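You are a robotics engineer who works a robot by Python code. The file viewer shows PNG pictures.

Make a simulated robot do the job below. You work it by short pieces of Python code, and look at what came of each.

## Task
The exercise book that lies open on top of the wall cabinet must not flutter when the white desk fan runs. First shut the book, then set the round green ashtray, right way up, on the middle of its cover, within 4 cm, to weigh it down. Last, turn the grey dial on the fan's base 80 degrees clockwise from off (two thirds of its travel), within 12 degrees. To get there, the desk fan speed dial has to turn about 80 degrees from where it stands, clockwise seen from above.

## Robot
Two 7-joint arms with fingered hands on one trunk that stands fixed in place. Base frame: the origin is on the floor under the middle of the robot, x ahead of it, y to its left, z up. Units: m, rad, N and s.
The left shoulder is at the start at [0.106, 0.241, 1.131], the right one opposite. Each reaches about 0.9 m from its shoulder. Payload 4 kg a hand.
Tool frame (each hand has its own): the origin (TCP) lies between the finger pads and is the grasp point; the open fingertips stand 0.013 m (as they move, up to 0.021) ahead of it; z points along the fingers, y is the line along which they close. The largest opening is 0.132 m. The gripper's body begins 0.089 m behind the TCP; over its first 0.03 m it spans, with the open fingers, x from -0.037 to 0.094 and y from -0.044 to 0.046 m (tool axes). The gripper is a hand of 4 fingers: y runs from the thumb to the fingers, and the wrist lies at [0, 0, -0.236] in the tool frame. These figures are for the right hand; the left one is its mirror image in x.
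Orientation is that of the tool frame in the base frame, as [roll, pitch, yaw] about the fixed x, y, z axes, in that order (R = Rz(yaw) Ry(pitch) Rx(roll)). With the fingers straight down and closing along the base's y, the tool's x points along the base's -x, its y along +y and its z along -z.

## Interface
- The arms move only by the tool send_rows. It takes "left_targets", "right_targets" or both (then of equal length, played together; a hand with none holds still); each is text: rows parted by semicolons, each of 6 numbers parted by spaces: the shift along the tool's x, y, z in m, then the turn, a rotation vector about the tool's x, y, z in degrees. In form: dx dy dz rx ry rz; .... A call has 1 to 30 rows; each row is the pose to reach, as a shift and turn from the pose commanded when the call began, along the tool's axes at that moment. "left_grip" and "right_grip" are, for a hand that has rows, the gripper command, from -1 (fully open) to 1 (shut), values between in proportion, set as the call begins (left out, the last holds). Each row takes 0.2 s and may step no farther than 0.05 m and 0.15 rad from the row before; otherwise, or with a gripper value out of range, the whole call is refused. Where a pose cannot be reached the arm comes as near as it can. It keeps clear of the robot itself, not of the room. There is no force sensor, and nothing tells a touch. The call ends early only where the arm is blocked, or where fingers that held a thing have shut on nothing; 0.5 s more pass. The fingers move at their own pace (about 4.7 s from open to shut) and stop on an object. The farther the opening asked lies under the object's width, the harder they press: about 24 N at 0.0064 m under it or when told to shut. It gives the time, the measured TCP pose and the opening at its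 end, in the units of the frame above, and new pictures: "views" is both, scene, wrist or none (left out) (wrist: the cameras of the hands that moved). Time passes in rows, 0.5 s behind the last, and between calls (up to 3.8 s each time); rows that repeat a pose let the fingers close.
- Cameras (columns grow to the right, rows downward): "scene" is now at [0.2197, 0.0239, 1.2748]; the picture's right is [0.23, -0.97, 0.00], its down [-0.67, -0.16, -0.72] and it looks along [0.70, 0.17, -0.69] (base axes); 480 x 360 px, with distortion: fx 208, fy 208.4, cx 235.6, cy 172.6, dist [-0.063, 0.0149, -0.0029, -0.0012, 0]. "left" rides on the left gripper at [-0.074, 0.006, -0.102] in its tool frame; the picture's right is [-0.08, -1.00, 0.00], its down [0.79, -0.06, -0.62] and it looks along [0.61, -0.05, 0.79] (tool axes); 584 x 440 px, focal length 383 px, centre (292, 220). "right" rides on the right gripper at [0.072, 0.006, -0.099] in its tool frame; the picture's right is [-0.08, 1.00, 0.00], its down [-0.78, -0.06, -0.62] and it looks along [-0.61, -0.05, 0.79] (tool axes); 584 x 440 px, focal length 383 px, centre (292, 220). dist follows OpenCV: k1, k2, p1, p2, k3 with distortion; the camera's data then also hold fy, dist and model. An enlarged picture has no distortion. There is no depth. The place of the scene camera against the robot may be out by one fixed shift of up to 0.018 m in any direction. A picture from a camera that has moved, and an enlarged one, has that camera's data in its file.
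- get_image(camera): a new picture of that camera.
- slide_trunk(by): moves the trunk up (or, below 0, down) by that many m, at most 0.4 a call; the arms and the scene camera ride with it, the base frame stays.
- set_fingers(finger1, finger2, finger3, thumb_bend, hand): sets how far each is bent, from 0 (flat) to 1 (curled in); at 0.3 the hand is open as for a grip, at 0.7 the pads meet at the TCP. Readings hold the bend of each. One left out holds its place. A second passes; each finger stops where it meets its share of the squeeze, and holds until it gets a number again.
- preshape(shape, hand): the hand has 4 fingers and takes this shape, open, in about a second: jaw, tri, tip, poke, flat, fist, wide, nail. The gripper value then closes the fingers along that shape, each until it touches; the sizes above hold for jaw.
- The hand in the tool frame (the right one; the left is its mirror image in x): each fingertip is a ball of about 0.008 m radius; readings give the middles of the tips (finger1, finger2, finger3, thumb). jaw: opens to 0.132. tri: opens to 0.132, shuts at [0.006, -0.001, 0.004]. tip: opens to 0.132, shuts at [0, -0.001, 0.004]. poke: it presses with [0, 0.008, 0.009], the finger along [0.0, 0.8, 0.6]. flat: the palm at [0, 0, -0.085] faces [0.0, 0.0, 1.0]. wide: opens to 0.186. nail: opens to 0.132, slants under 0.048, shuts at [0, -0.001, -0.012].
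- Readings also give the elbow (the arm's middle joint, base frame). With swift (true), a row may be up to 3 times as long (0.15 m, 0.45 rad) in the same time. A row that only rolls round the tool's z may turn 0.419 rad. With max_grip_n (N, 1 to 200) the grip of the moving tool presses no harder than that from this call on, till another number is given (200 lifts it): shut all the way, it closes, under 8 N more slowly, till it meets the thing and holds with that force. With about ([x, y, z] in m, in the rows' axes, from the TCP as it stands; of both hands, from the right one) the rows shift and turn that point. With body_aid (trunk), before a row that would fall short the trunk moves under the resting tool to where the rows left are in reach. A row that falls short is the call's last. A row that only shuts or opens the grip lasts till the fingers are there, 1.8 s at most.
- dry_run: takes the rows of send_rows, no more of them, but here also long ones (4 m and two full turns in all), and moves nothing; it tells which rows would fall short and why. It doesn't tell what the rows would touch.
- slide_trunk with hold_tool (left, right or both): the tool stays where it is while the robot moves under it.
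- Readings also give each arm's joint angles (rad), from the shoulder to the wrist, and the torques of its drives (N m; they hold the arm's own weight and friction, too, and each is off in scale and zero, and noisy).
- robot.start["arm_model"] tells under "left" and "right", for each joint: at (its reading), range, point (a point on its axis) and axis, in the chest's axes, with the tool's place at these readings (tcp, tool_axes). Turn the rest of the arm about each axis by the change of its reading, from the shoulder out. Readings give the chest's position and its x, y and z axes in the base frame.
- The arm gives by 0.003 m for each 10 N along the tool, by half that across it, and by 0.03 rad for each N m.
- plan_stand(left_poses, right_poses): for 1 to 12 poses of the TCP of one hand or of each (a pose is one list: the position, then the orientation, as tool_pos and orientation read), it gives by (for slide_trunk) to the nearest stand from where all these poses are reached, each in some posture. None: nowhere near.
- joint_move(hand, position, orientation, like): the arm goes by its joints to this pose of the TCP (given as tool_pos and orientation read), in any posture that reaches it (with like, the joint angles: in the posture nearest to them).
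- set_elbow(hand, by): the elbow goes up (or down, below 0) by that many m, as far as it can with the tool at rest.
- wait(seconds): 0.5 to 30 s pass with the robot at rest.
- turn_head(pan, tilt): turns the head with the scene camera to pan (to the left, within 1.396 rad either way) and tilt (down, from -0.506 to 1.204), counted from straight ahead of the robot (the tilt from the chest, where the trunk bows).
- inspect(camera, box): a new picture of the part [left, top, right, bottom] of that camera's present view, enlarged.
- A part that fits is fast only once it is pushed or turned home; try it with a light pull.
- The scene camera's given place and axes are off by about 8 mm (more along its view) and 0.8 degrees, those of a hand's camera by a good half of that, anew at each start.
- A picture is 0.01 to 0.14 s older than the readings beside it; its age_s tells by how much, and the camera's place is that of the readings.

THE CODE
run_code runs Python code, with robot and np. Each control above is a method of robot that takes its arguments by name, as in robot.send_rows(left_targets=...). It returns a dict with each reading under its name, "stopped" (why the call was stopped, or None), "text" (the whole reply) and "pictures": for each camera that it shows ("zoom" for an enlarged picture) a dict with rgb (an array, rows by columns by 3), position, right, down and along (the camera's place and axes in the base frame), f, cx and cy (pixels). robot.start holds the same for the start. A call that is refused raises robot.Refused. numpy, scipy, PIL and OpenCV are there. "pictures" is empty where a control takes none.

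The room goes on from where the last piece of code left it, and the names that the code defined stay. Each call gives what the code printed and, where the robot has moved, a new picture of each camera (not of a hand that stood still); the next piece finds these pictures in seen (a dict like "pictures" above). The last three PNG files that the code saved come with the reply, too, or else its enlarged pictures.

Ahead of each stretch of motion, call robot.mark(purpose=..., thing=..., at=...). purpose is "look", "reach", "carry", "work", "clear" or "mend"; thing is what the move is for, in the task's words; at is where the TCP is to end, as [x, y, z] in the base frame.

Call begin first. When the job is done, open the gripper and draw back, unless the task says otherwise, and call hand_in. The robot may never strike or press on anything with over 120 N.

Request:
begin()

```text
The code runs in /workdir/runs/start0.
time: 0.0
left_tool_pos: [0.5192, 0.3535, 1.1946]
left_orientation: [3.141, 0.0, 3.141]
left_opening: 0.1319
left_shape: jaw
left_bend: [0.3, 0.3, 0.3, 0.3]
left_fingertips: [[-0.0232, 0.0735, 0.0058], [0.0002, 0.0741, 0.0054], [0.0233, 0.074, 0.0053], [0.0005, -0.0769, 0.0042]]
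left_joint angles: [2.951, -0.271, -0.717, 1.506, 0.464, -1.489, 0.906]
left_joint torques: [12.52, 0.14, -2.41, -5.8, 0.12, 0.25, -0.04]
left_elbow: [0.2606, 0.1693, 1.4303]
right_tool_pos: [0.4983, -0.0414, 1.2023]
right_orientation: [3.14, -0.001, 3.141]
right_opening: 0.1319
right_shape: jaw
right_bend: [0.3, 0.3, 0.3, 0.3]
right_fingertips: [[0.0231, 0.0739, 0.0056], [0.0003, 0.0741, 0.0047], [-0.0227, 0.0745, 0.0044], [-0.0001, -0.0755, 0.0033]]
right_joint angles: [2.953, 0.103, 0.799, 1.44, -0.36, -1.484, -0.801]
right_joint torques: [10.26, 3.31, 1.68, -4.75, 0.17, 0.17, 0.14]
right_elbow: [0.2655, -0.2546, 1.4381]
trunk travel left (down, up): [-0.146, 0.205]
chest position: [0.0867, -0.0001, 1.1353]
chest axes: [[0.9761, -0.0002, -0.2173], [0.0002, 1.0, 0.0], [0.2173, 0.0, 0.9761]]
head pan, tilt: [0.236, 0.766]
at 0 s; pictures: scene, right, left
```

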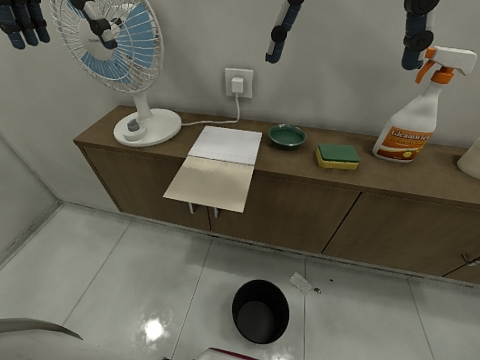

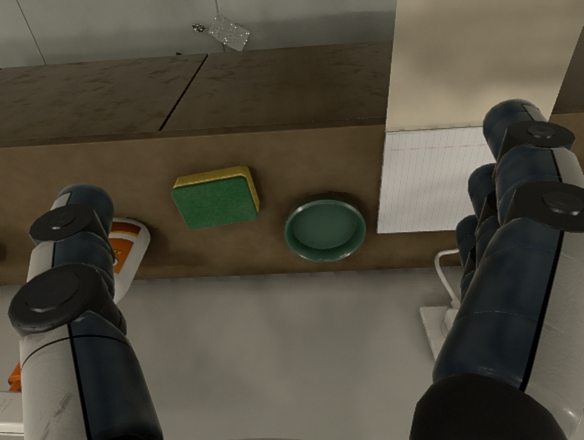

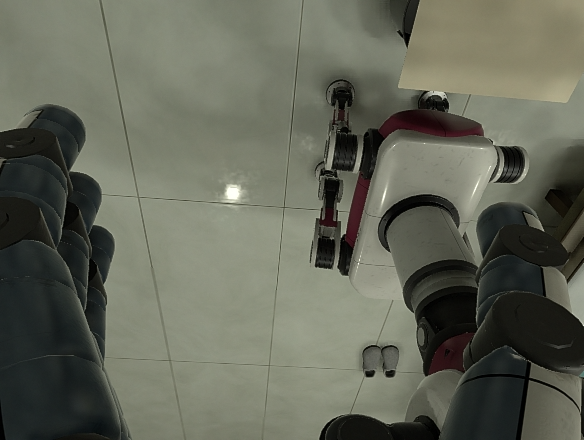

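```python
import pprint
s=robot.start
print(s.keys())
for k,p in s['pictures'].items():
    print(k,{a:b for a,b in p.items() if a!='rgb'})
pprint.pprint(s['arm_model'])
r=robot.inspect(camera='scene',box=[150,100,330,235])
r2=robot.inspect(camera='scene',box=[95,85,195,160])
r3=robot.inspect(camera='scene',box=[20,0,260,180])
for x in (r,r2,r3):
    for k,p in x['pictures'].items(): print(k,p['rgb'].shape,{a:b for a,b in p.items() if a!='rgb'})
```

```text
dict_keys(['stopped', 'text', 'time', 'left_tool_pos', 'left_orientation', 'left_opening', 'left_shape', 'left_bend', 'left_fingertips', 'left_joint angles', 'left_joint torques', 'left_elbow', 'right_tool_pos', 'right_orientation', 'right_opening', 'right_shape', 'right_bend', 'right_fingertips', 'right_joint angles', 'right_joint torques', 'right_elbow', 'trunk travel left (down, up)', 'chest position', 'chest axes', 'head pan, tilt', 'pictures', 'arm_model'])
scene {'position': array([0.2197, 0.0239, 1.2748]), 'right': array([ 0.233 , -0.9725,  0.    ]), 'down': array([-0.6743, -0.1616, -0.7206]), 'along': array([ 0.7008,  0.1679, -0.6934]), 'f': 208.0, 'cx': 235.6, 'cy': 172.6, 'fy': 208.4, 'dist': array([-0.063 ,  0.0149, -0.0029, -0.0012,  0.    ]), 'model': 'radial', 'age_s': 0.027}
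right {'position': array([ 0.4255, -0.0355,  1.3014]), 'right': array([0.0778, 0.997 , 0.0014]), 'down': array([ 0.7856, -0.0621,  0.6156]), 'along': array([ 0.6138, -0.0467, -0.7881]), 'f': 382.8, 'cx': 292.0, 'cy': 220.0, 'age_s': 0.041}
left {'position': array([0.5928, 0.359 , 1.296 ]), 'right': array([ 0.0771, -0.997 , -0.    ]), 'down': array([-0.7849, -0.0607,  0.6167]), 'along': array([-0.6149, -0.0475, -0.7872]), 'f': 382.8, 'cx': 292.0, 'cy': 220.0, 'age_s': 0.02}
{'left': {'at': [2.95205,
                 -0.27053,
                 -0.71733,
                 1.50657,
                 0.46373,
                 -1.48929,
                 0.90565],
          'axis': [[0.0, -1.0, 0.0],
                   [-0.9821, 0.0, 0.1884],
                   [-0.1816, 0.2672, -0.9464],
                   [-0.6077, 0.7262, 0.3216],
                   [-0.7832, -0.615, -0.0912],
                   [0.6023, -0.7869, 0.134],
                   [-0.2174, -0.0002, 0.9761]],
          'point': [[0.02, 0.1702, 0.0],
                    [0.02, 0.2412, 0.0],
                    [0.0387, 0.2137, 0.0974],
                    [0.1058, 0.1688, 0.3257],
                    [0.1892, 0.2218, 0.3636],
                    [0.358, 0.3542, 0.3833],
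                    [0.3699, 0.3543, 0.3296]],
          'range': [[-1.15192, 2.96706],
                    [-0.40143, 2.56563],
                    [-2.56563, 2.56563],
                    [0.03491, 2.51327],
                    [-2.86234, 2.86234],
                    [-2.00713, 2.00713],
                    [-3.00197, 3.00197]],
          'slides': [False, False, False, False, False, False, False],
          'tcp': [0.4094, 0.3543, 0.1526],
          'tool_axes': [[-0.9761, 0.0002, -0.2174],
                        [0.0001, 1.0, 0.0002],
                        [0.2174, 0.0002, -0.9761]]},
 'right': {'at': [2.95345,
                  0.10367,
                  0.79849,
                  1.4392,
                  -0.35901,
                  -1.48388,
                  -0.80163],
           'axis': [[0.0, -1.0, 0.0],
                    [0.9823, 0.0, -0.1871],
                    [0.1861, -0.1034, 0.9771],
                    [-0.6902, 0.694, 0.2049],
                    [0.7177, 0.6928, 0.0709],
                    [0.6788, -0.7186, 0.1511],
                    [0.2173, 0.0, -0.9761]],
           'point': [[0.02, -0.1702, 0.0],
                     [0.02, -0.2412, 0.0],
                     [0.0392, -0.2518, 0.1006],
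                     [0.1052, -0.255, 0.3336],
                     [0.1807, -0.1907, 0.3705],
                     [0.3353, -0.0415, 0.3857],
                     [0.3473, -0.0415, 0.332]],
           'range': [[-1.15192, 2.96706],
                     [-0.40143, 2.56563],
                     [-2.56563, 2.56563],
                     [0.03491, 2.51327],
                     [-2.86234, 2.86234],
                     [-2.00713, 2.00713],
                     [-3.00197, 3.00197]],
           'slides': [False, False, False, False, False, False, False],
           'tcp': [0.3867, -0.0415, 0.155],
           'tool_axes': [[-0.9761, 0.0001, -0.2173],
                         [0.0001, 1.0, 0.0001],
                         [0.2173, 0.0, -0.9761]]}}
zoom (358, 480, 3) {'position': array([0.2197, 0.0239, 1.2748]), 'right': array([ 0.233 , -0.9725,  0.    ]), 'down': array([-0.6743, -0.1616, -0.7206]), 'along': array([ 0.7008,  0.1679, -0.6934]), 'f': 542.2, 'cx': 227.6, 'cy': 191.9, 'age_s': 0.027}
zoom (358, 480, 3) {'position': array([0.2197, 0.0239, 1.2748]), 'right': array([ 0.233 , -0.9725,  0.    ]), 'down': array([-0.6743, -0.1616, -0.7206]), 'along': array([ 0.7008,  0.1679, -0.6934]), 'f': 957.2, 'cx': 667.0, 'cy': 414.7, 'age_s': 0.027}
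zoom (358, 480, 3) {'position': array([0.2197, 0.0239, 1.2748]), 'right': array([ 0.233 , -0.9725,  0.    ]), 'down': array([-0.6743, -0.1616, -0.7206]), 'along': array([ 0.7008,  0.1679, -0.6934]), 'f': 391.8, 'cx': 431.1, 'cy': 342.1, 'age_s': 0.027}
at 0 s; pictures: 002_zoom.png, 003_zoom.png, 004_zoom.png
```

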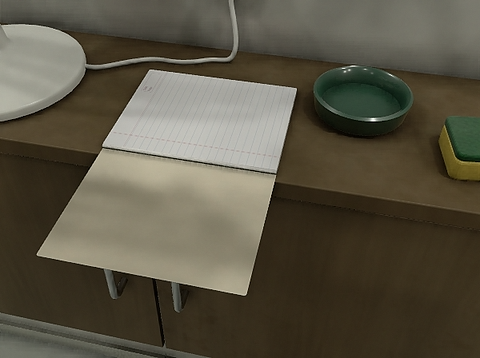

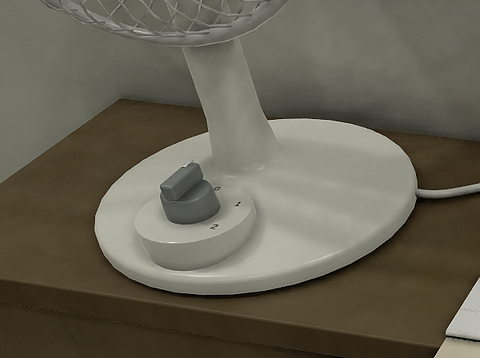

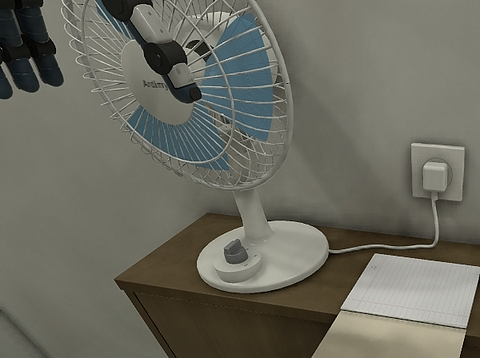

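```python
import cv2, pickle
from PIL import Image
from scipy.spatial.transform import Rotation as Rot
def ray(p,u,v):
    if 'dist' in p:
        K=np.array([[p['f'],0,p['cx']],[0,p['fy'],p['cy']],[0,0,1]])
        x,y=cv2.undistortPoints(np.array([[[u,v]]],float),K,np.array(p['dist']))[0,0]
    else:
        x=(u-p['cx'])/p['f'];y=(v-p['cy'])/p['f']
    d=np.array(p['along'])+x*np.array(p['right'])+y*np.array(p['down'])
    return np.array(p['position']),d/np.linalg.norm(d)
def onz(p,u,v,z):
    o,d=ray(p,u,v);return o+d*(z-o[2])/d[2]
def tri(*obs):
    A=np.zeros((3,3));b=np.zeros(3);R=[]
    for p,u,v in obs:
        o,d=ray(p,u,v);M=np.eye(3)-np.outer(d,d);A+=M;b+=M@o;R.append((o,M))
    x=np.linalg.solve(A,b)
    return x,[round(float(np.linalg.norm(M@(x-o))),4) for o,M in R]
def proj(p,X):
    d=np.array(X)-p['position'];z=d@p['along'];x=d@p['right']/z;y=d@p['down']/z
    if 'dist' in p:
        k1,k2,p1,p2,k3=p['dist'];r2=x*x+y*y;s=1+k1*r2+k2*r2*r2
        return (p['cx']+p['f']*(x*s+2*p1*x*y+p2*(r2+2*x*x)),p['cy']+p['fy']*(y*s+p1*(r2+2*y*y)+2*p2*x*y))
    return (p['cx']+p['f']*x,p['cy']+p['f']*y)
def zoom(cam,box): return robot.inspect(camera=cam,box=box)['pictures']['zoom']
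def save(p,name,s=2):
    im=p['rgb'] if isinstance(p,dict) else p
    im=Image.fromarray(np.asarray(im).astype(np.uint8));im.resize((int(im.width*s),int(im.height*s)),Image.LANCZOS).save(name)
np.set_printoptions(precision=4,suppress=True)
S0=s['pictures']
zs_book=r['pictures']['zoom'];zs_dial=r2['pictures']['zoom'];zs_fan=r3['pictures']['zoom']
zr_book=zoom('right',[270,90,510,270])
zl_book=zoom('left',[380,0,584,150])
save(zs_book,'a.png');save(zr_book,'b.png');save(zl_book,'c.png')
```

```text
at 0 s; pictures: a.png, b.png, c.png
```

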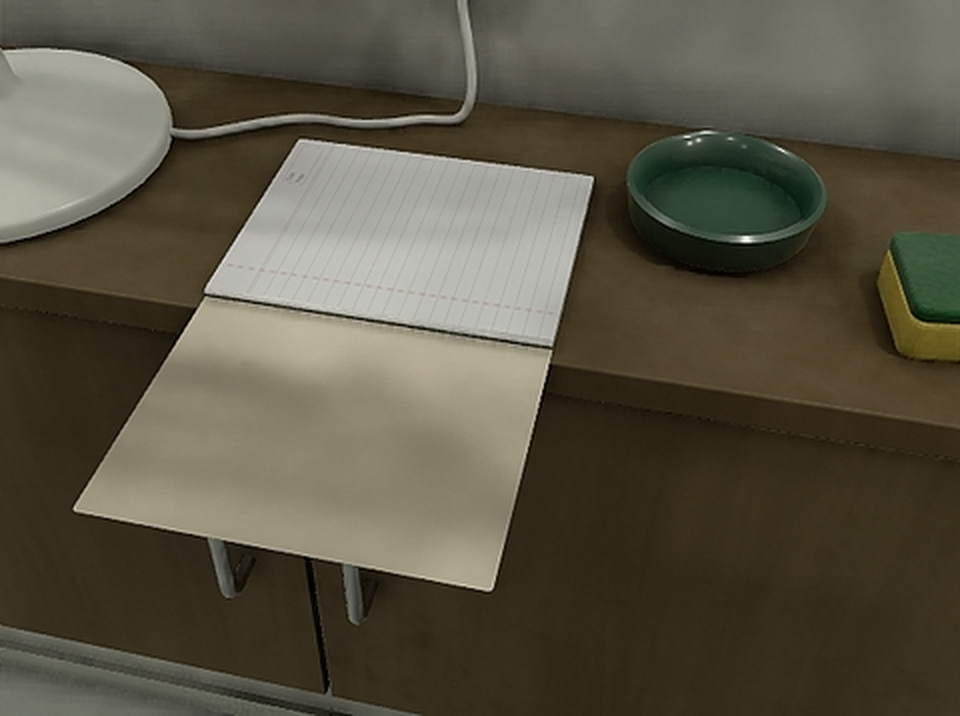

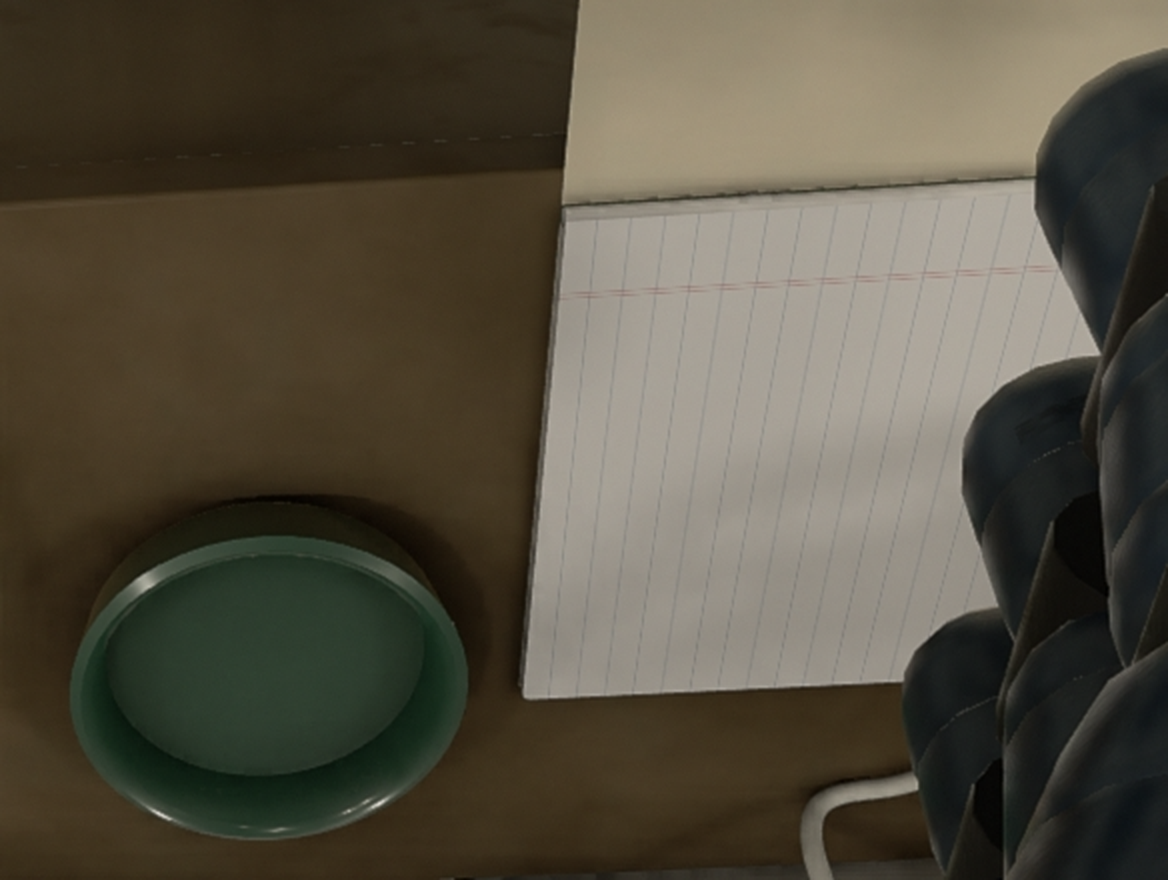

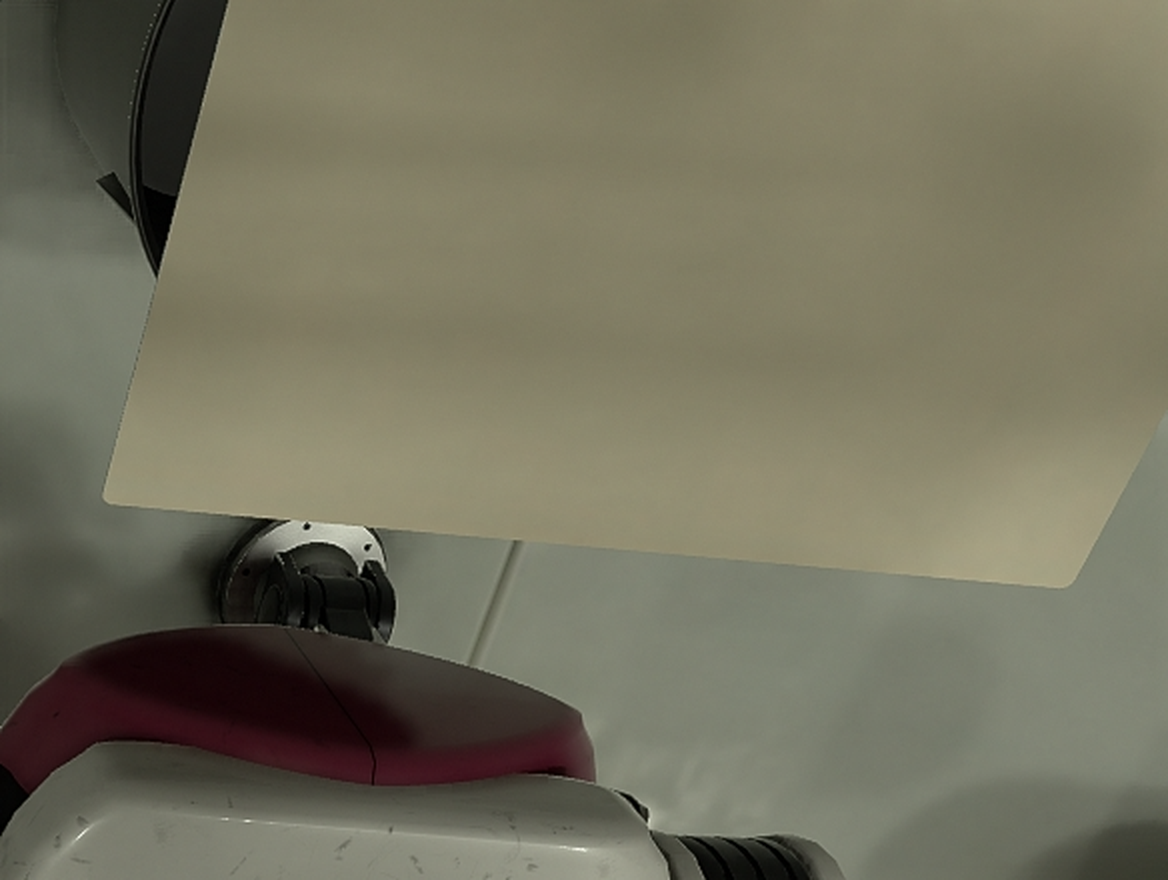

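```python
print(zl_book['rgb'].shape,zr_book['rgb'].shape)
h=lambda p,u,v:(p,u/2,v/2)
print('far right',tri(h(zs_book,594,177),h(zr_book,523,699)))
print('spine right',tri(h(zs_book,553,346),h(zr_book,562,207)))
print('cover left',tri(h(zs_book,72,511),h(zl_book,101,503)))
print('cover right',tri(h(zs_book,493,592),h(zl_book,1072,589)))
print('ash rim centre',tri(h(zs_book,727,187),h(zr_book,269,688)))
for z in (0.81,0.82,0.83,0.84):
    print(z,[onz(*h(zs_book,*q),z)[:2] for q in [(299,139),(594,177),(553,344),(205,293),(72,511),(493,592)]])
    print('  R',[onz(*h(zr_book,*q),z)[:2] for q in [(523,699),(562,207),(1036,178),(902,683),(0,202),(560,169)]])
    print('  L',[onz(*h(zl_book,*q),z)[:2] for q in [(101,503),(1072,589),(228,0),(1168,415)]])
```

```text
(440, 584, 3) (440, 584, 3)
far right (array([0.7521, 0.0602, 0.9261]), [0.0105, 0.0105])
spine right (array([0.6159, 0.0612, 0.9158]), [0.009, 0.009])
cover left (array([0.4689, 0.2474, 0.9184]), [0.0031, 0.0031])
cover right (array([0.4689, 0.0686, 0.9165]), [0.0005, 0.0005])
ash rim centre (array([ 0.718 , -0.0103,  0.9543]), [0.0081, 0.0081])
0.81 [array([0.9374, 0.3256]), array([0.938, 0.086]), array([0.74  , 0.0839]), array([0.7362, 0.3219]), array([0.542 , 0.3182]), array([0.5435, 0.0814])]
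  R [array([0.8475, 0.0759]), array([0.6648, 0.0761]), array([0.6664, 0.2084]), array([0.8506, 0.2047]), array([ 0.6508, -0.0828]), array([0.6532, 0.0747])]
  L [array([0.436 , 0.2124]), array([ 0.4338, -0.0124]), array([0.534 , 0.2119]), array([ 0.4725, -0.0131])]
0.82 [array([0.9219, 0.3191]), array([0.9226, 0.0846]), array([0.7288, 0.0826]), array([0.7251, 0.3154]), array([0.535 , 0.3119]), array([0.5365, 0.0802])]
  R [array([0.839 , 0.0736]), array([0.66  , 0.0739]), array([0.6615, 0.2034]), array([0.8419, 0.1998]), array([ 0.6462, -0.0818]), array([0.6486, 0.0725])]
  L [array([0.4392, 0.2154]), array([ 0.437 , -0.0047]), array([0.5352, 0.2149]), array([ 0.475 , -0.0054])]
0.83 [array([0.9065, 0.3126]), array([0.9071, 0.0833]), array([0.7176, 0.0813]), array([0.714, 0.309]), array([0.5281, 0.3056]), array([0.5296, 0.079 ])]
  R [array([0.8304, 0.0714]), array([0.6551, 0.0716]), array([0.6566, 0.1985]), array([0.8333, 0.1949]), array([ 0.6416, -0.0808]), array([0.644 , 0.0703])]
  L [array([0.4424, 0.2184]), array([0.4403, 0.0029]), array([0.5364, 0.218 ]), array([0.4775, 0.0023])]
0.84 [array([0.891 , 0.3061]), array([0.8916, 0.082 ]), array([0.7064, 0.08  ]), array([0.7029, 0.3026]), array([0.5212, 0.2992]), array([0.5226, 0.0777])]
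  R [array([0.8218, 0.0691]), array([0.6502, 0.0693]), array([0.6517, 0.1935]), array([0.8246, 0.19  ]), array([ 0.637 , -0.0799]), array([0.6393, 0.068 ])]
  L [array([0.4457, 0.2215]), array([0.4436, 0.0105]), array([0.5376, 0.221 ]), array([0.4799, 0.0099])]
at 0 s; pictures: none, as the robot has not moved
```

```python
def Rm(o): return Rot.from_euler('xyz',o).as_matrix()
def tips(st,hand):
    return np.array(st[hand+'_tool_pos'])+np.array(st[hand+'_fingertips'])@Rm(st[hand+'_orientation']).T
def mark(p,pts,name,s=2,rad=None):
    im=cv2.resize(np.ascontiguousarray(p['rgb']).astype(np.uint8),None,fx=s,fy=s,interpolation=cv2.INTER_CUBIC)
    for X in pts:
        u,v=proj(p,X)
        c=(int(round(u*s)),int(round(v*s)))
        if abs(c[0])>1e5 or abs(c[1])>1e5: continue
        cv2.circle(im,c,2,(255,0,0),-1)
        if rad: cv2.circle(im,c,int(s*p['f']*rad/((np.array(X)-p['position'])@p['along'])),(255,0,0),1)
    Image.fromarray(im).save(name)
TL=tips(s,'left');TR=tips(s,'right');print(TL,TR)
z1=zoom('scene',[0,0,128,96]);z2=zoom('scene',[240,10,320,70]);z3=zoom('scene',[380,20,460,80])
mark(z1,TL,'a.png',rad=.008);mark(z2,TR,'b.png',rad=.008);mark(z3,TR,'c.png',rad=.008)
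```

```text
[[0.5424 0.427  1.1888]
 [0.519  0.4276 1.1892]
 [0.4959 0.4275 1.1893]
 [0.5187 0.2766 1.1904]] [[ 0.4752  0.0325  1.1968]
 [ 0.498   0.0327  1.1977]
 [ 0.521   0.0331  1.198 ]
 [ 0.4984 -0.1169  1.1989]]
at 0 s; pictures: a.png, b.png, c.png
```

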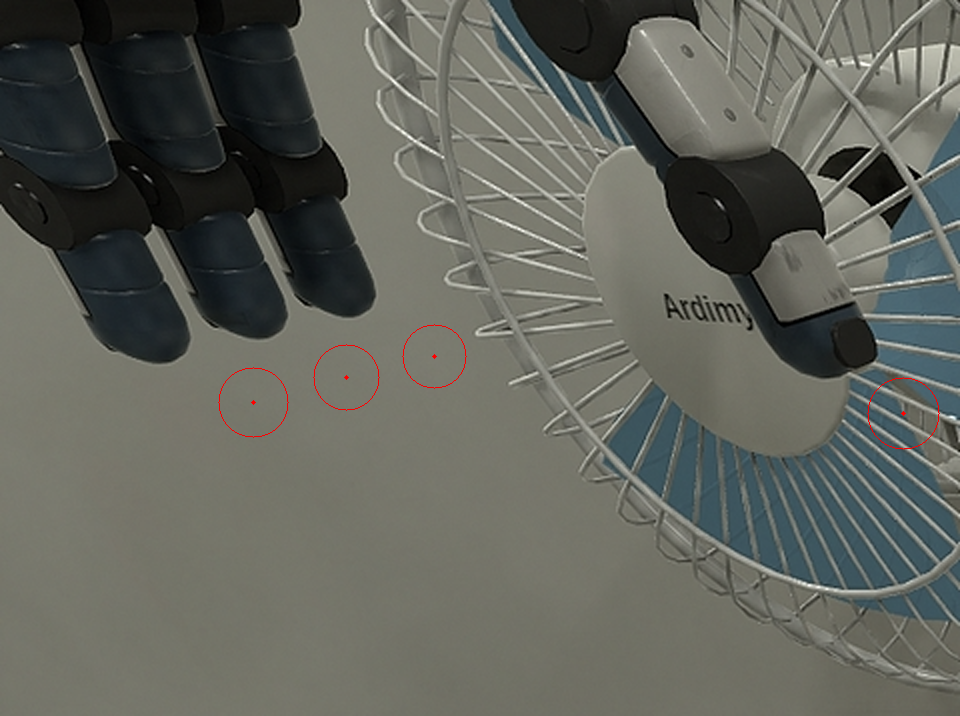

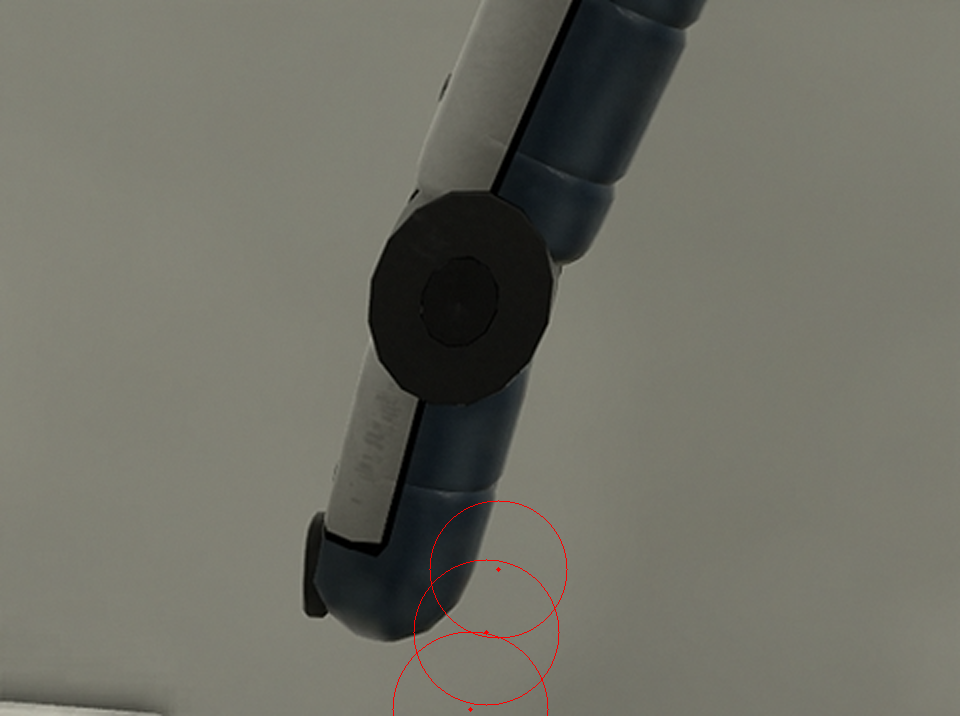

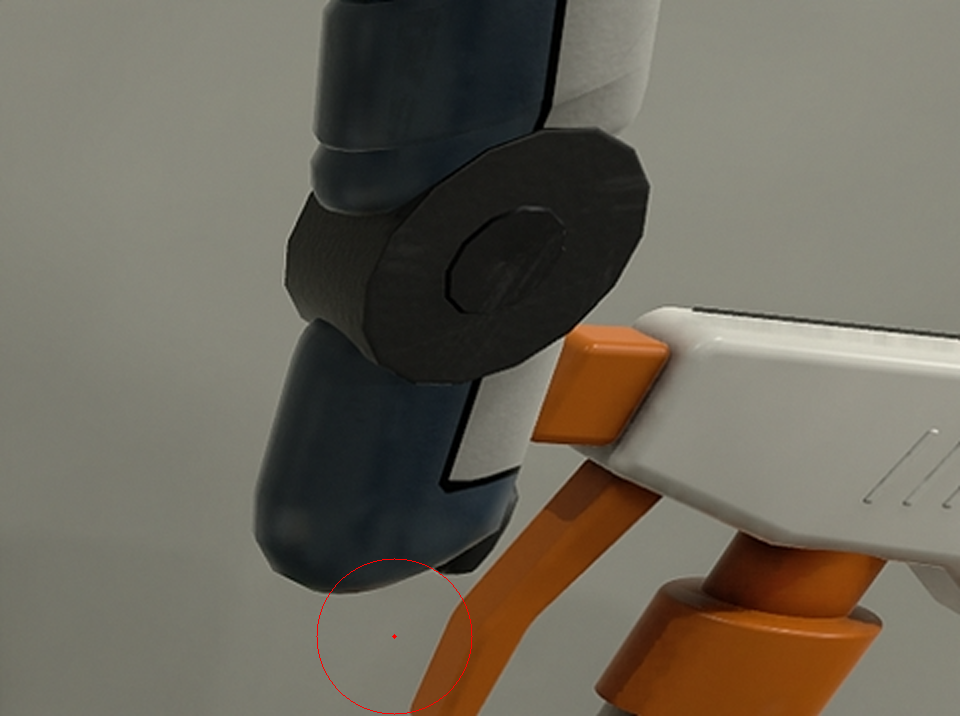

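```python
from scipy.optimize import least_squares
def corr(p,c):
    B=np.array([p['right'],p['down'],p['along']]).T
    B2=B@Rot.from_rotvec(c[3:]).as_matrix()
    q=dict(p);q['position']=np.array(p['position'])+B@c[:3];q['right'],q['down'],q['along']=B2.T
    return q
known=[('scene',z1,143,326,TL[2],.002),('scene',z1,243,303,TL[1],.002),('scene',z1,334,283,TL[0],.002),('scene',z1,826,340,TL[3],.002),('scene',z2,392,562,TR[0],.0015),('scene',z3,368,508,TR[3],.0015)]
def bookpts(b):
    x,y,z,yaw,W,L,Lc,dz=b
    ex=np.array([np.cos(yaw),np.sin(yaw),0]);ey=np.array([-np.sin(yaw),np.cos(yaw),0]);o=np.array([x,y,z])
    return dict(sr=o,sl=o+W*ey,fr=o+L*ex,fl=o+L*ex+W*ey,cr=o-Lc*ex+[0,0,dz],cl=o-Lc*ex+W*ey+[0,0,dz])
obsb=[('scene',zs_book,299,139,'fl'),('scene',zs_book,594,177,'fr'),('scene',zs_book,553,343,'sr'),('scene',zs_book,205,292,'sl'),('scene',zs_book,72,511,'cl'),('scene',zs_book,493,592,'cr'),
('right',zr_book,523,699,'fr'),('right',zr_book,563,210,'sr'),('left',zl_book,101,503,'cl'),('left',zl_book,1072,589,'cr')]
lines=[('right',zr_book,1036,181,'sr','sl'),('right',zr_book,902,683,'fr','fl'),('right',zr_book,579,0,'sr','cr'),('left',zl_book,228,0,'cl','sl'),('left',zl_book,1168,415,'cr','sr'),('right',S0['right'],2*584,2*23,'cl','sl'),('right',S0['right'],2*551,2*113,'cl','sl')]
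def rres(p,u,v,X):
    o,d=ray(p,u/2,v/2);e=X-o;return e-d*(e@d)
def res(x):
    C=dict(scene=x[:6],right=x[6:12],left=x[12:18]);P=bookpts(x[18:26]);r=[]
    r+=list(x[:3]/.013)+list(x[3:6]/.009)
    for k in('right','left'): r+=list(C[k][:3]/.003)+list(C[k][3:]/.005)
    for c,p,u,v,X,sg in known: r+=list(rres(corr(p,C[c]),u,v,X)/sg)
    for c,p,u,v,k in obsb: r+=list(rres(corr(p,C[c]),u,v,P[k])/.001)
    for c,p,u,v,a,b in lines:
        o,d=ray(corr(p,C[c]),u/2,v/2);n=np.cross(d,P[b]-P[a]);n/=np.linalg.norm(n);r.append(n@(P[a]-o)/.001)
    return np.array(r)
x0=np.r_[np.zeros(18),.62,.056,.9,0,.18,.15,.15,0]
sol=least_squares(res,x0);x=sol.x
CAL=dict(scene=x[:6],right=x[6:12],left=x[12:18]);print(CAL,x[18:],sol.cost)
print(np.sqrt(np.diag(np.linalg.inv(sol.jac.T@sol.jac))))
BP=bookpts(x[18:26]);pprint.pprint(BP);print(corr(zs_book,CAL['scene'])['position'])
zd=zoom('scene',[113,112,157,145]);zf=zoom('scene',[30,0,210,150]);za=zoom('scene',[255,112,319,160])
save(zd,'a.png');save(zf,'b.png');save(za,'c.png')
```

```text
{'scene': array([ 0.0066,  0.0071,  0.0088, -0.0085,  0.0092,  0.0043]), 'right': array([ 0.0006,  0.0005, -0.0053,  0.0013,  0.0046, -0.0003]), 'left': array([ 0.0011, -0.0016, -0.0009,  0.002 ,  0.0026, -0.0031])} [ 0.6185  0.0584  0.9047  0.0009  0.1811  0.1494  0.1492 -0.0007] 8.989707335814018
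[0.0021 0.0018 0.0016 0.0055 0.0044 0.0032 0.002  0.0022 0.0024 0.0043
 0.0039 0.0041 0.0025 0.0025 0.0025 0.0046 0.0041 0.0043 0.0032 0.0012
 0.0036 0.0043 0.0015 0.0017 0.0024 0.0022]
{'cl': array([0.4691, 0.2393, 0.904 ]),
 'cr': array([0.4693, 0.0582, 0.904 ]),
 'fl': array([0.7677, 0.2396, 0.9047]),
 'fr': array([0.7679, 0.0585, 0.9047]),
 'sl': array([0.6184, 0.2394, 0.9047]),
 'sr': array([0.6185, 0.0584, 0.9047])}
[0.2226 0.0178 1.2636]
at 0 s; pictures: a.png, b.png, c.png
```

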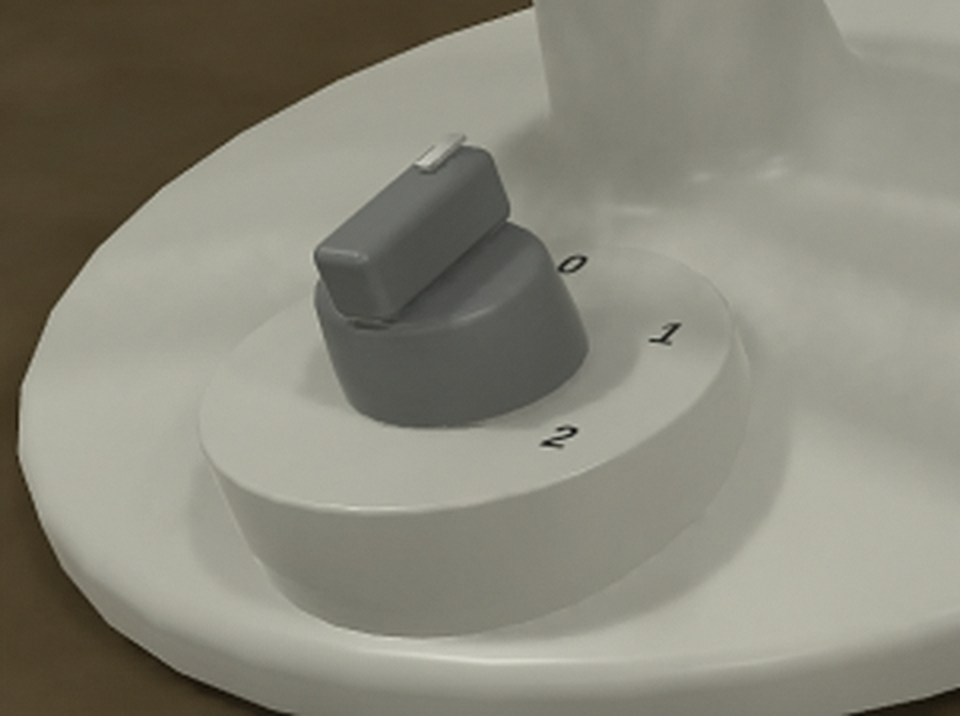

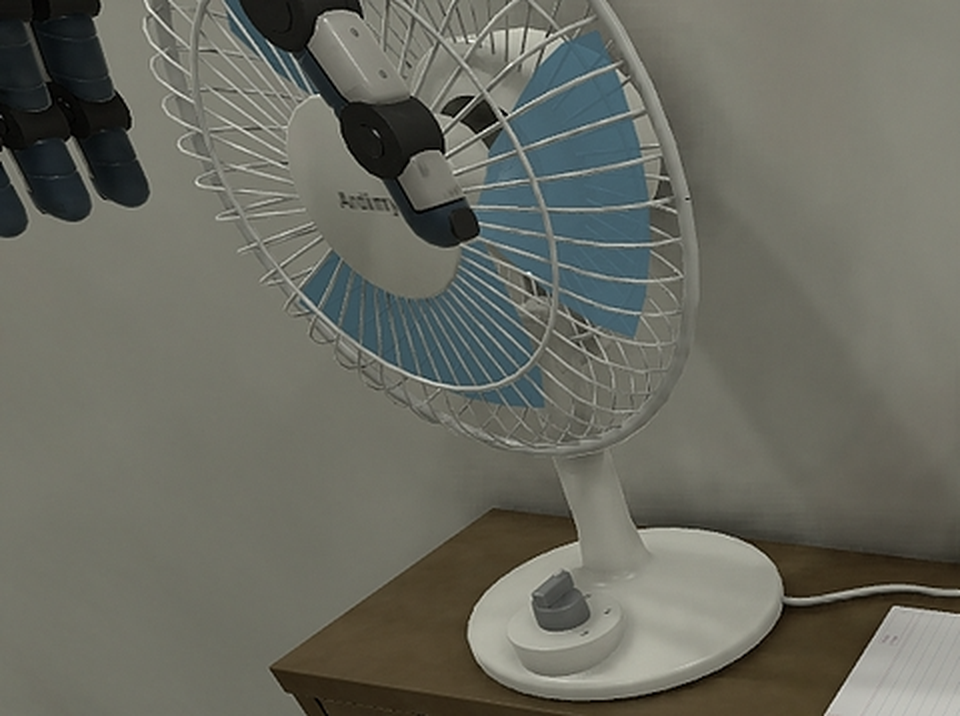

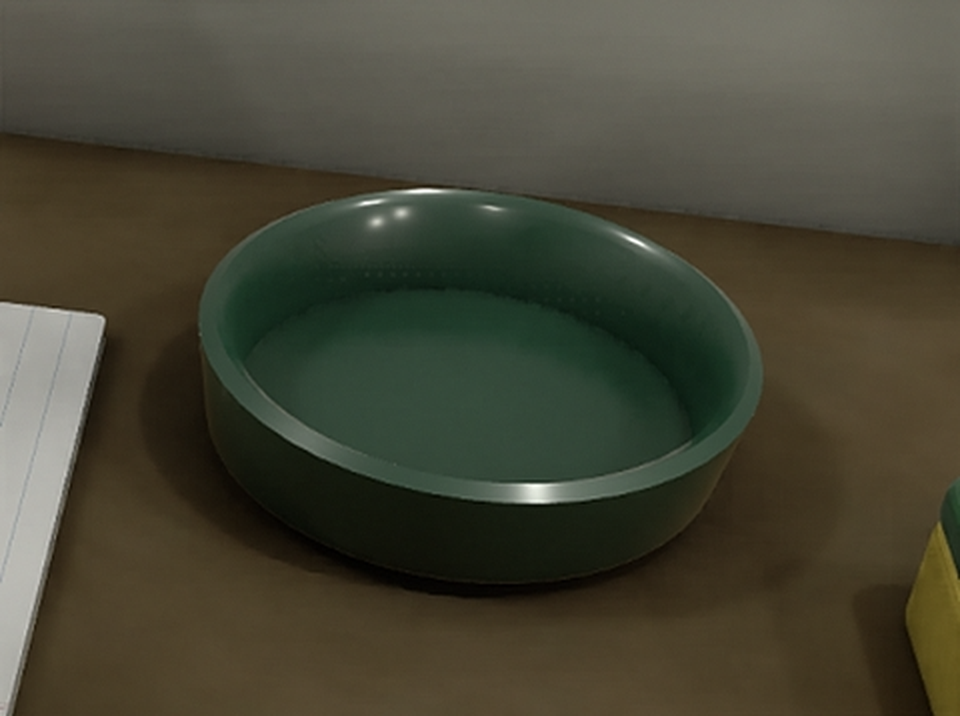

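```python
cs=lambda p:corr(p,CAL['scene']);cr=lambda p:corr(p,CAL['right']);cl=lambda p:corr(p,CAL['left'])
def circ(p,pts,z,s=2):
    P=np.array([onz(p,u/s,v/s,z)[:2] for u,v in pts])
    A=np.c_[2*P,np.ones(len(P))];c=np.linalg.lstsq(A,(P**2).sum(1),rcond=None)[0]
    R=np.sqrt(c[2]+c[0]**2+c[1]**2);return np.r_[c[:2],R,np.std(np.linalg.norm(P-c[:2],axis=1))]
rimS=[(199,325),(240,243),(320,202),(430,187),(560,202),(680,255),(763,370),(720,450),(640,490),(540,503),(400,486),(280,435),(220,380)]
rimR=[(71,690),(105,607),(190,550),(275,535),(380,561),(450,625),(468,685),(440,765),(360,822),(265,840),(160,818),(95,762)]
for z in(.92,.925,.93,.935,.94): print(z,circ(cs(za),rimS,z),circ(cr(zr_book),rimR,z))
print('bottom',[circ(cs(za),[(225,475),(290,535),(390,572),(490,583),(600,570),(690,520)],z) for z in(.9,.905,.91)])
for n,q in dict(wall1=(0,134),wall2=(950,243)).items(): print(n,onz(cs(za),q[0]/2,q[1]/2,.9))
for n,q in dict(c1=(270,668),c2=(493,508)).items(): print(n,onz(cs(zf),q[0]/2,q[1]/2,.9))
print('front',onz(cr(zr_book),0,101,.9),onz(cr(zr_book),280,84.5,.9),onz(cs(zs_book),480,429/2,.9))
base=[(468,630),(490,585),(540,555),(660,528),(730,538),(775,570),(783,600),(750,640),(690,670),(600,689),(520,680),(480,660)]
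for z in(.905,.91,.915): print('base',z,circ(cs(zf),base,z))
ped=[(200,420),(225,365),(290,312),(620,247),(700,272),(733,330),(700,395),(620,450),(500,492),(370,511),(260,493),(212,460)]
for z in(.925,.93,.935,.94,.945): print('ped',z,circ(cs(zd),ped,z),circ(cs(zd),[(352,405),(390,423),(440,426),(510,412),(565,380),(588,345)],z),[onz(cs(zd),u/2,v/2,z)[:2] for u,v in[(572,264),(666,334),(560,437)]])
for z in(.94,.945,.95,.955,.96): print('knob',z,circ(cs(zd),[(316,295),(335,322),(380,335),(450,326),(510,298),(545,260),(525,226)],z))
for z in(.95,.955,.96,.965,.97,.975): print('ridge',z,[onz(cs(zd),u/2,v/2,z)[:2] for u,v in[(313,251),(365,260),(490,150),(445,141),(423,163),(459,136)]])
print('sponge',[onz(cs(S0['scene']),u,v,.93) for u,v in[(318,144),(322,159),(360,161)]])
print('plug',[ (lambda o,d:o+d*(X-o[0])/d[0])(*ray(cs(zs_fan),u,v)) for u,v,X in[(423,170,.79),(447,190,.79),(411,143,.82),(463,201,.82)]])
```

```text
0.92 [ 0.7556 -0.0163  0.0549  0.0003] [ 0.7477 -0.0131  0.0533  0.0008]
0.925 [ 0.7479 -0.0158  0.0541  0.0003] [ 0.7435 -0.0134  0.0527  0.0008]
0.93 [ 0.7401 -0.0153  0.0533  0.0003] [ 0.7393 -0.0137  0.052   0.0007]
0.935 [ 0.7323 -0.0149  0.0525  0.0003] [ 0.7351 -0.014   0.0513  0.0007]
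0.94 [ 0.7246 -0.0144  0.0517  0.0003] [ 0.7309 -0.0143  0.0506  0.0007]
bottom [array([ 0.7522, -0.0147,  0.051 ,  0.0005]), array([ 0.745 , -0.0143,  0.0503,  0.0005]), array([ 0.7377, -0.0139,  0.0496,  0.0005])]
wall1 [0.8437 0.0921 0.9   ]
wall2 [ 0.846  -0.1169  0.9   ]
c1 [0.6094 0.6187 0.9   ]
c2 [0.8444 0.6173 0.9   ]
front [ 0.6083 -0.0716  0.9   ] [0.6101 0.0585 0.9   ] [ 0.6087 -0.1335  0.9   ]
base 0.905 [0.7332 0.4263 0.1073 0.0017]
base 0.91 [0.7261 0.4206 0.1058 0.0017]
base 0.915 [0.7189 0.4149 0.1043 0.0017]
ped 0.925 [0.6728 0.4321 0.0352 0.0006] [0.6742 0.4335 0.0164 0.0001] [array([0.7014, 0.4334]), array([0.6875, 0.4099]), array([0.6603, 0.4101])]
ped 0.93 [0.6661 0.426  0.0346 0.0006] [0.6676 0.4274 0.0161 0.0001] [array([0.6943, 0.4273]), array([0.6806, 0.4041]), array([0.6538, 0.4043])]
ped 0.935 [0.6595 0.4199 0.0341 0.0005] [0.6609 0.4212 0.0159 0.0001] [array([0.6872, 0.4211]), array([0.6737, 0.3983]), array([0.6473, 0.3985])]
ped 0.94 [0.6528 0.4138 0.0336 0.0005] [0.6542 0.4151 0.0156 0.0001] [array([0.6802, 0.415 ]), array([0.6669, 0.3925]), array([0.6409, 0.3927])]
ped 0.945 [0.6462 0.4077 0.0331 0.0005] [0.6476 0.409  0.0154 0.0001] [array([0.6731, 0.4089]), array([0.66  , 0.3867]), array([0.6344, 0.3869])]
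knob 0.94 [0.6733 0.4328 0.0152 0.0004]
knob 0.945 [0.6663 0.4264 0.015  0.0003]
knob 0.95 [0.6594 0.42   0.0148 0.0003]
knob 0.955 [0.6524 0.4135 0.0145 0.0003]
knob 0.96 [0.6454 0.4071 0.0143 0.0003]
ridge 0.95 [array([0.661 , 0.4388]), array([0.6605, 0.4306]), array([0.6905, 0.4306]), array([0.6913, 0.4381]), array([0.6852, 0.4377]), array([0.693, 0.437])]
ridge 0.955 [array([0.654 , 0.4321]), array([0.6535, 0.424 ]), array([0.6831, 0.424 ]), array([0.6838, 0.4314]), array([0.6778, 0.431 ]), array([0.6855, 0.4303])]
ridge 0.96 [array([0.647 , 0.4254]), array([0.6466, 0.4174]), array([0.6756, 0.4174]), array([0.6764, 0.4247]), array([0.6705, 0.4243]), array([0.678 , 0.4236])]
ridge 0.965 [array([0.64  , 0.4187]), array([0.6396, 0.4109]), array([0.6682, 0.4108]), array([0.6689, 0.418 ]), array([0.6631, 0.4176]), array([0.6705, 0.4169])]
ridge 0.97 [array([0.633, 0.412]), array([0.6326, 0.4043]), array([0.6607, 0.4042]), array([0.6614, 0.4113]), array([0.6557, 0.4109]), array([0.663 , 0.4103])]
ridge 0.975 [array([0.626 , 0.4053]), array([0.6256, 0.3977]), array([0.6532, 0.3977]), array([0.6539, 0.4046]), array([0.6483, 0.4042]), array([0.6555, 0.4036])]
sponge [array([ 0.7129, -0.0997,  0.93  ]), array([ 0.6507, -0.1061,  0.93  ]), array([ 0.6651, -0.2007,  0.93  ])]
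plug [array([0.79  , 0.1594, 1.0429]), array([0.79  , 0.1228, 1.017 ]), array([0.82  , 0.1847, 1.0688]), array([0.82  , 0.102 , 0.9888])]
at 0 s; pictures: none, as the robot has not moved
```

```python
def ringfit(p,pts,yc=0.42,free=True):
    def rs(q):
        xc,zc,R,t,w=q
        if not free: t=w=0
        n=Rot.from_euler('yz',[t,w]).apply([1,0,0]);c=np.array([xc,yc,zc]);r=[]
        for u,v in pts:
            o,d=ray(p,u/2,v/2);X=o+d*((c-o)@n)/(d@n);r.append(np.linalg.norm(X-c)-R)
        return r
    so=least_squares(rs,[.65,1.15,.1,0,0]);return so.x,np.std(so.fun)
outer=[(600,0),(660,110),(690,220),(692,310),(665,390),(620,435),(570,453),(500,445),(400,398),(300,305),(215,175),(165,50)]
mid=[(205,0),(192,60),(205,150),(250,240),(320,320),(400,372),(470,389),(530,365),(555,300),(545,220),(505,120),(440,20)]
hub=[(320,94),(290,130),(290,180),(325,240),(380,288),(420,298),(455,275)]
for n,q in(('outer',outer),('mid',mid),('hub',hub)): print(n,ringfit(cs(zf),q),ringfit(cs(zf),q,free=False))
AM=s['arm_model']
def fk(hand,q,st,full=False):
    m=AM[hand];R=np.eye(3);t=np.zeros(3);pts=[]
    for i in range(7):
        a=np.array(m['axis'][i]);p=np.array(m['point'][i]);pts.append(R@p+t)
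        Ri=Rot.from_rotvec(a/np.linalg.norm(a)*(q[i]-m['at'][i])).as_matrix()
        t=t+R@(p-Ri@p);R=R@Ri
    C=np.array(st['chest axes']).T;c=np.array(st['chest position'])
    P=C@(R@np.array(m['tcp'])+t)+c;T=C@R@np.array(m['tool_axes']).T
    return (P,T,np.array(pts)@C.T+c) if full else (P,T)
for hd in('left','right'): print(fk(hd,s[hd+'_joint angles'],s,True))
```

```text
outer (array([0.688 , 1.1645, 0.132 , 0.0175, 0.0007]), np.float64(0.0006478867091626186)) (array([0.6877, 1.1639, 0.1322, 0.    , 0.    ]), np.float64(0.0009308860775366156))
mid (array([0.6491, 1.1661, 0.0838, 0.0481, 0.0211]), np.float64(0.0013658271893292656)) (array([0.6487, 1.1654, 0.0849, 0.    , 0.    ]), np.float64(0.002061314538509539))
hub (array([0.646 , 1.1645, 0.0393, 0.0316, 0.062 ]), np.float64(0.0005326427560585782)) (array([0.6443, 1.1642, 0.0395, 0.    , 0.    ]), np.float64(0.0007135610491437933))
(array([0.5199, 0.3539, 1.195 ]), array([[-1.    ,  0.0007, -0.0002],
       [ 0.0008,  1.    ,  0.0007],
       [ 0.0002,  0.0007, -1.    ]]), array([[0.1063, 0.1701, 1.131 ],
       [0.1063, 0.2411, 1.131 ],
       [0.1458, 0.2135, 1.2219],
       [0.2611, 0.1685, 1.43  ],
       [0.3508, 0.2214, 1.4489],
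       [0.5199, 0.3537, 1.4314],
       [0.5199, 0.3538, 1.3764]]))
(array([ 0.4977, -0.0416,  1.2021]), array([[-1.    , -0.0001, -0.0004],
       [-0.0002,  1.    , -0.0018],
       [ 0.0004, -0.0016, -1.    ]]), array([[ 0.1062, -0.1703,  1.131 ],
       [ 0.1062, -0.2413,  1.131 ],
       [ 0.1468, -0.2518,  1.225 ],
       [ 0.262 , -0.2549,  1.438 ],
       [ 0.3436, -0.1905,  1.4575],
       [ 0.4977, -0.0412,  1.4384],
       [ 0.4977, -0.0413,  1.3834]]))
at 0 s; pictures: none, as the robot has not moved
```

```python
from scipy.spatial.transform import Slerp
D=np.deg2rad
Rdown=np.diag([-1.,1,-1])
def ori(pitch,yaw,roll=0):
    # pitch: fingers swung forward from straight down; yaw about base z; roll about tool z
    return Rot.from_euler('z',D(yaw)).as_matrix()@Rot.from_euler('y',-D(pitch)).as_matrix()@Rdown@Rot.from_euler('z',D(roll)).as_matrix()
def eul(R): return Rot.from_matrix(R).as_euler('xyz')
CMD={hd:(np.array(s[hd+'_tool_pos']),Rm(s[hd+'_orientation'])) for hd in('left','right')}
def rows(hand,poses):
    p0,R0=CMD[hand]
    return '; '.join(' '.join('%.5f'%v for v in np.r_[R0.T@(np.array(p)-p0),np.rad2deg(Rot.from_matrix(R0.T@R).as_rotvec())]) for p,R in poses)
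def dry(hand,poses):
    try: return robot.dry_run(**{hand+'_targets':rows(hand,poses)})['text']
    except robot.Refused as e: return 'REFUSED '+str(e)
pl=lambda p,R:[float(v) for v in np.r_[p,eul(R)]]
for pit,yaw in((0,0),(10,0),(10,20),(15,20),(20,20)):
    for hd in('right','left'):
        y=yaw if hd=='right' else -yaw
        print(hd,pit,y,robot.plan_stand(**{hd+'_poses':[pl([.739,-.0145,.925],ori(pit,y)),pl([.693,.149,.93],ori(pit,y))]})['text'])
for pit,yaw in((60,0),(60,25),(50,20),(45,0)):
    print(pit,yaw,dry('right',[([.45,.03,1.0],ori(pit*.6,yaw*.6)),([.46,.07,.87],ori(pit,yaw)),([.5,.08,.87],ori(pit,yaw)),([.54,.08,.98],ori(pit*.8,yaw)),([.62,.08,1.02],ori(pit*.6,yaw)),([.69,.08,1.],ori(20,yaw))]))
```

```text
right 0 0 by: None
left 0 0 by: None
right 10 0 by: None
left 10 0 by: None
right 10 20 by: -0.1
left 10 -20 by: None
right 15 20 by: -0.1
left 15 -20 by: 0.0
right 20 20 by: -0.1
left 20 -20 by: 0.0
60 0 right hand would fall short: row 2 (row 2: the arm would meet the robot's body; short by 0.01 m and 0.035 rad; another posture of the arm reaches the last pose; with body_aid the robot looks for a place from which the rows are in reach)
right fingertips at the last pose, as now bent (base frame): [[0.669, 0.154, 0.987], [0.691, 0.154, 0.995], [0.713, 0.154, 1.003], [0.691, 0.005, 0.996]]
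60 25 every row is in reach
right fingertips at the last pose, as now bent (base frame): [[0.64, 0.138, 0.987], [0.66, 0.147, 0.995], [0.679, 0.157, 1.003], [0.722, 0.012, 0.997]]
50 20 every row is in reach
right fingertips at the last pose, as now bent (base frame): [[0.645, 0.142, 0.987], [0.666, 0.15, 0.995], [0.686, 0.157, 1.003], [0.716, 0.01, 0.997]]
45 0 every row is in reach
right fingertips at the last pose, as now bent (base frame): [[0.669, 0.154, 0.987], [0.691, 0.154, 0.995], [0.713, 0.154, 1.003], [0.691, 0.005, 0.996]]
at 0 s; pictures: scene
```

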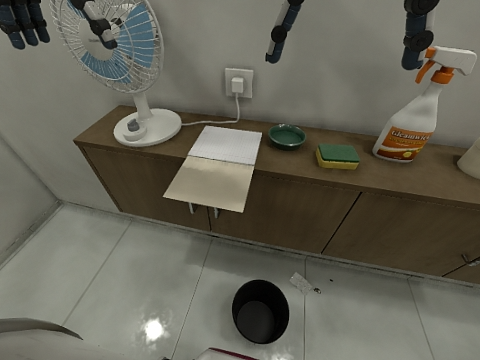

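```python
for pit in(12,15,18,20,22,25,28):
    print(pit,[robot.plan_stand(right_poses=[pl(p,ori(pit,y))])['text'] for p,y in(([.739,-.0145,.92],20),([.739,-.0145,.97],20),([.693,.149,.926],34),([.693,.149,.96],34))])
dial=np.array([.659,.42,.947])
for pit,roll in((70,0),(50,179),(50,-179)):
    P=[([.52,.33,1.08],ori(pit*.5,20,roll/2)),([.57,.345,.99],ori(pit,40,roll)),(dial,ori(pit,40,roll))]+[(dial,ori(pit,y,roll)) for y in(20,0,-20,-45)]
    print(pit,roll,dry('left',P))
```

```text
12 ['by: -0.1', 'by: -0.1', 'by: -0.1', 'by: -0.1']
15 ['by: -0.1', 'by: -0.1', 'by: -0.1', 'by: -0.1']
18 ['by: -0.1', 'by: -0.1', 'by: -0.1', 'by: -0.1']
20 ['by: -0.1', 'by: -0.1', 'by: -0.1', 'by: -0.1']
22 ['by: -0.1', 'by: -0.1', 'by: -0.1', 'by: -0.1']
25 ['by: -0.1', 'by: -0.1', 'by: -0.1', 'by: -0.1']
28 ['by: -0.1', 'by: -0.1', 'by: -0.1', 'by: -0.1']
70 0 left hand would fall short: row 1, 2, 3, 4, 5, 6, 7 (row 1: the arm would meet the robot's body; short by 0.111 m and 0.663 rad; another posture of the arm reaches the last pose; with body_aid the robot looks for a place from which the rows are in reach)
left fingertips at the last pose, as now bent (base frame): [[0.72, 0.464, 0.967], [0.715, 0.47, 0.946], [0.709, 0.475, 0.924], [0.608, 0.364, 0.946]]
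50 179 left hand would fall short: row 1, 2, 3 (row 1: the arm would meet the robot's body; short by 0.11 m and 1.204 rad; another posture of the arm reaches the last pose; with body_aid the robot looks for a place from which the rows are in reach)
left fingertips at the last pose, as now bent (base frame): [[0.599, 0.375, 0.928], [0.61, 0.365, 0.945], [0.621, 0.355, 0.963], [0.714, 0.473, 0.944]]
50 -179 left hand would fall short: row 1, 2, 3 (row 1: the arm would meet the robot's body; short by 0.103 m and 1.71 rad; another posture of the arm reaches the last pose; with body_aid the robot looks for a place from which the rows are in reach)
left fingertips at the last pose, as now bent (base frame): [[0.599, 0.377, 0.926], [0.609, 0.366, 0.943], [0.619, 0.356, 0.961], [0.716, 0.472, 0.946]]
at 0 s; pictures: scene
```

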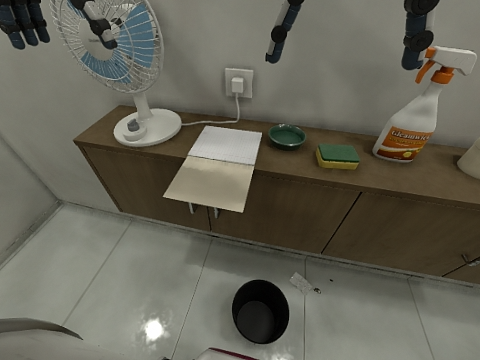

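```python
pit,yaw=55,20
pre=[([.45,.03,1.0],ori(pit*.6,yaw*.6)),([.46,.07,.87],ori(pit,yaw)),([.5,.08,.87],ori(pit,yaw)),([.54,.08,.98],ori(pit*.8,yaw)),([.62,.08,1.02],ori(pit*.6,yaw)),([.69,.08,1.],ori(25,yaw))]
for p in(10,15,20,25):
    print(p,dry('right',pre+[([.72,-.02,.99],ori(p,20)),([.739,-.0145,.92],ori(p,20)),([.735,-.0145,.95],ori(p,20)),([.693,.149,.95],ori(p,34)),([.693,.149,.926],ori(p,34))]).split('\n')[0])
```

```text
10 right hand would fall short: row 10, 11 (row 10: the arm would meet the robot's body; short by 0.052 m and 0.087 rad; the last pose is in reach with the trunk moved by -0.1 m; with body_aid the robot looks for a place from which the rows are in reach)
15 right hand would fall short: row 10, 11 (row 10: the arm would meet the robot's body; short by 0.011 m and 0.017 rad; the last pose is in reach with the trunk moved by -0.1 m; with body_aid the robot looks for a place from which the rows are in reach)
20 every row is in reach
25 every row is in reach
at 0 s; pictures: scene
```

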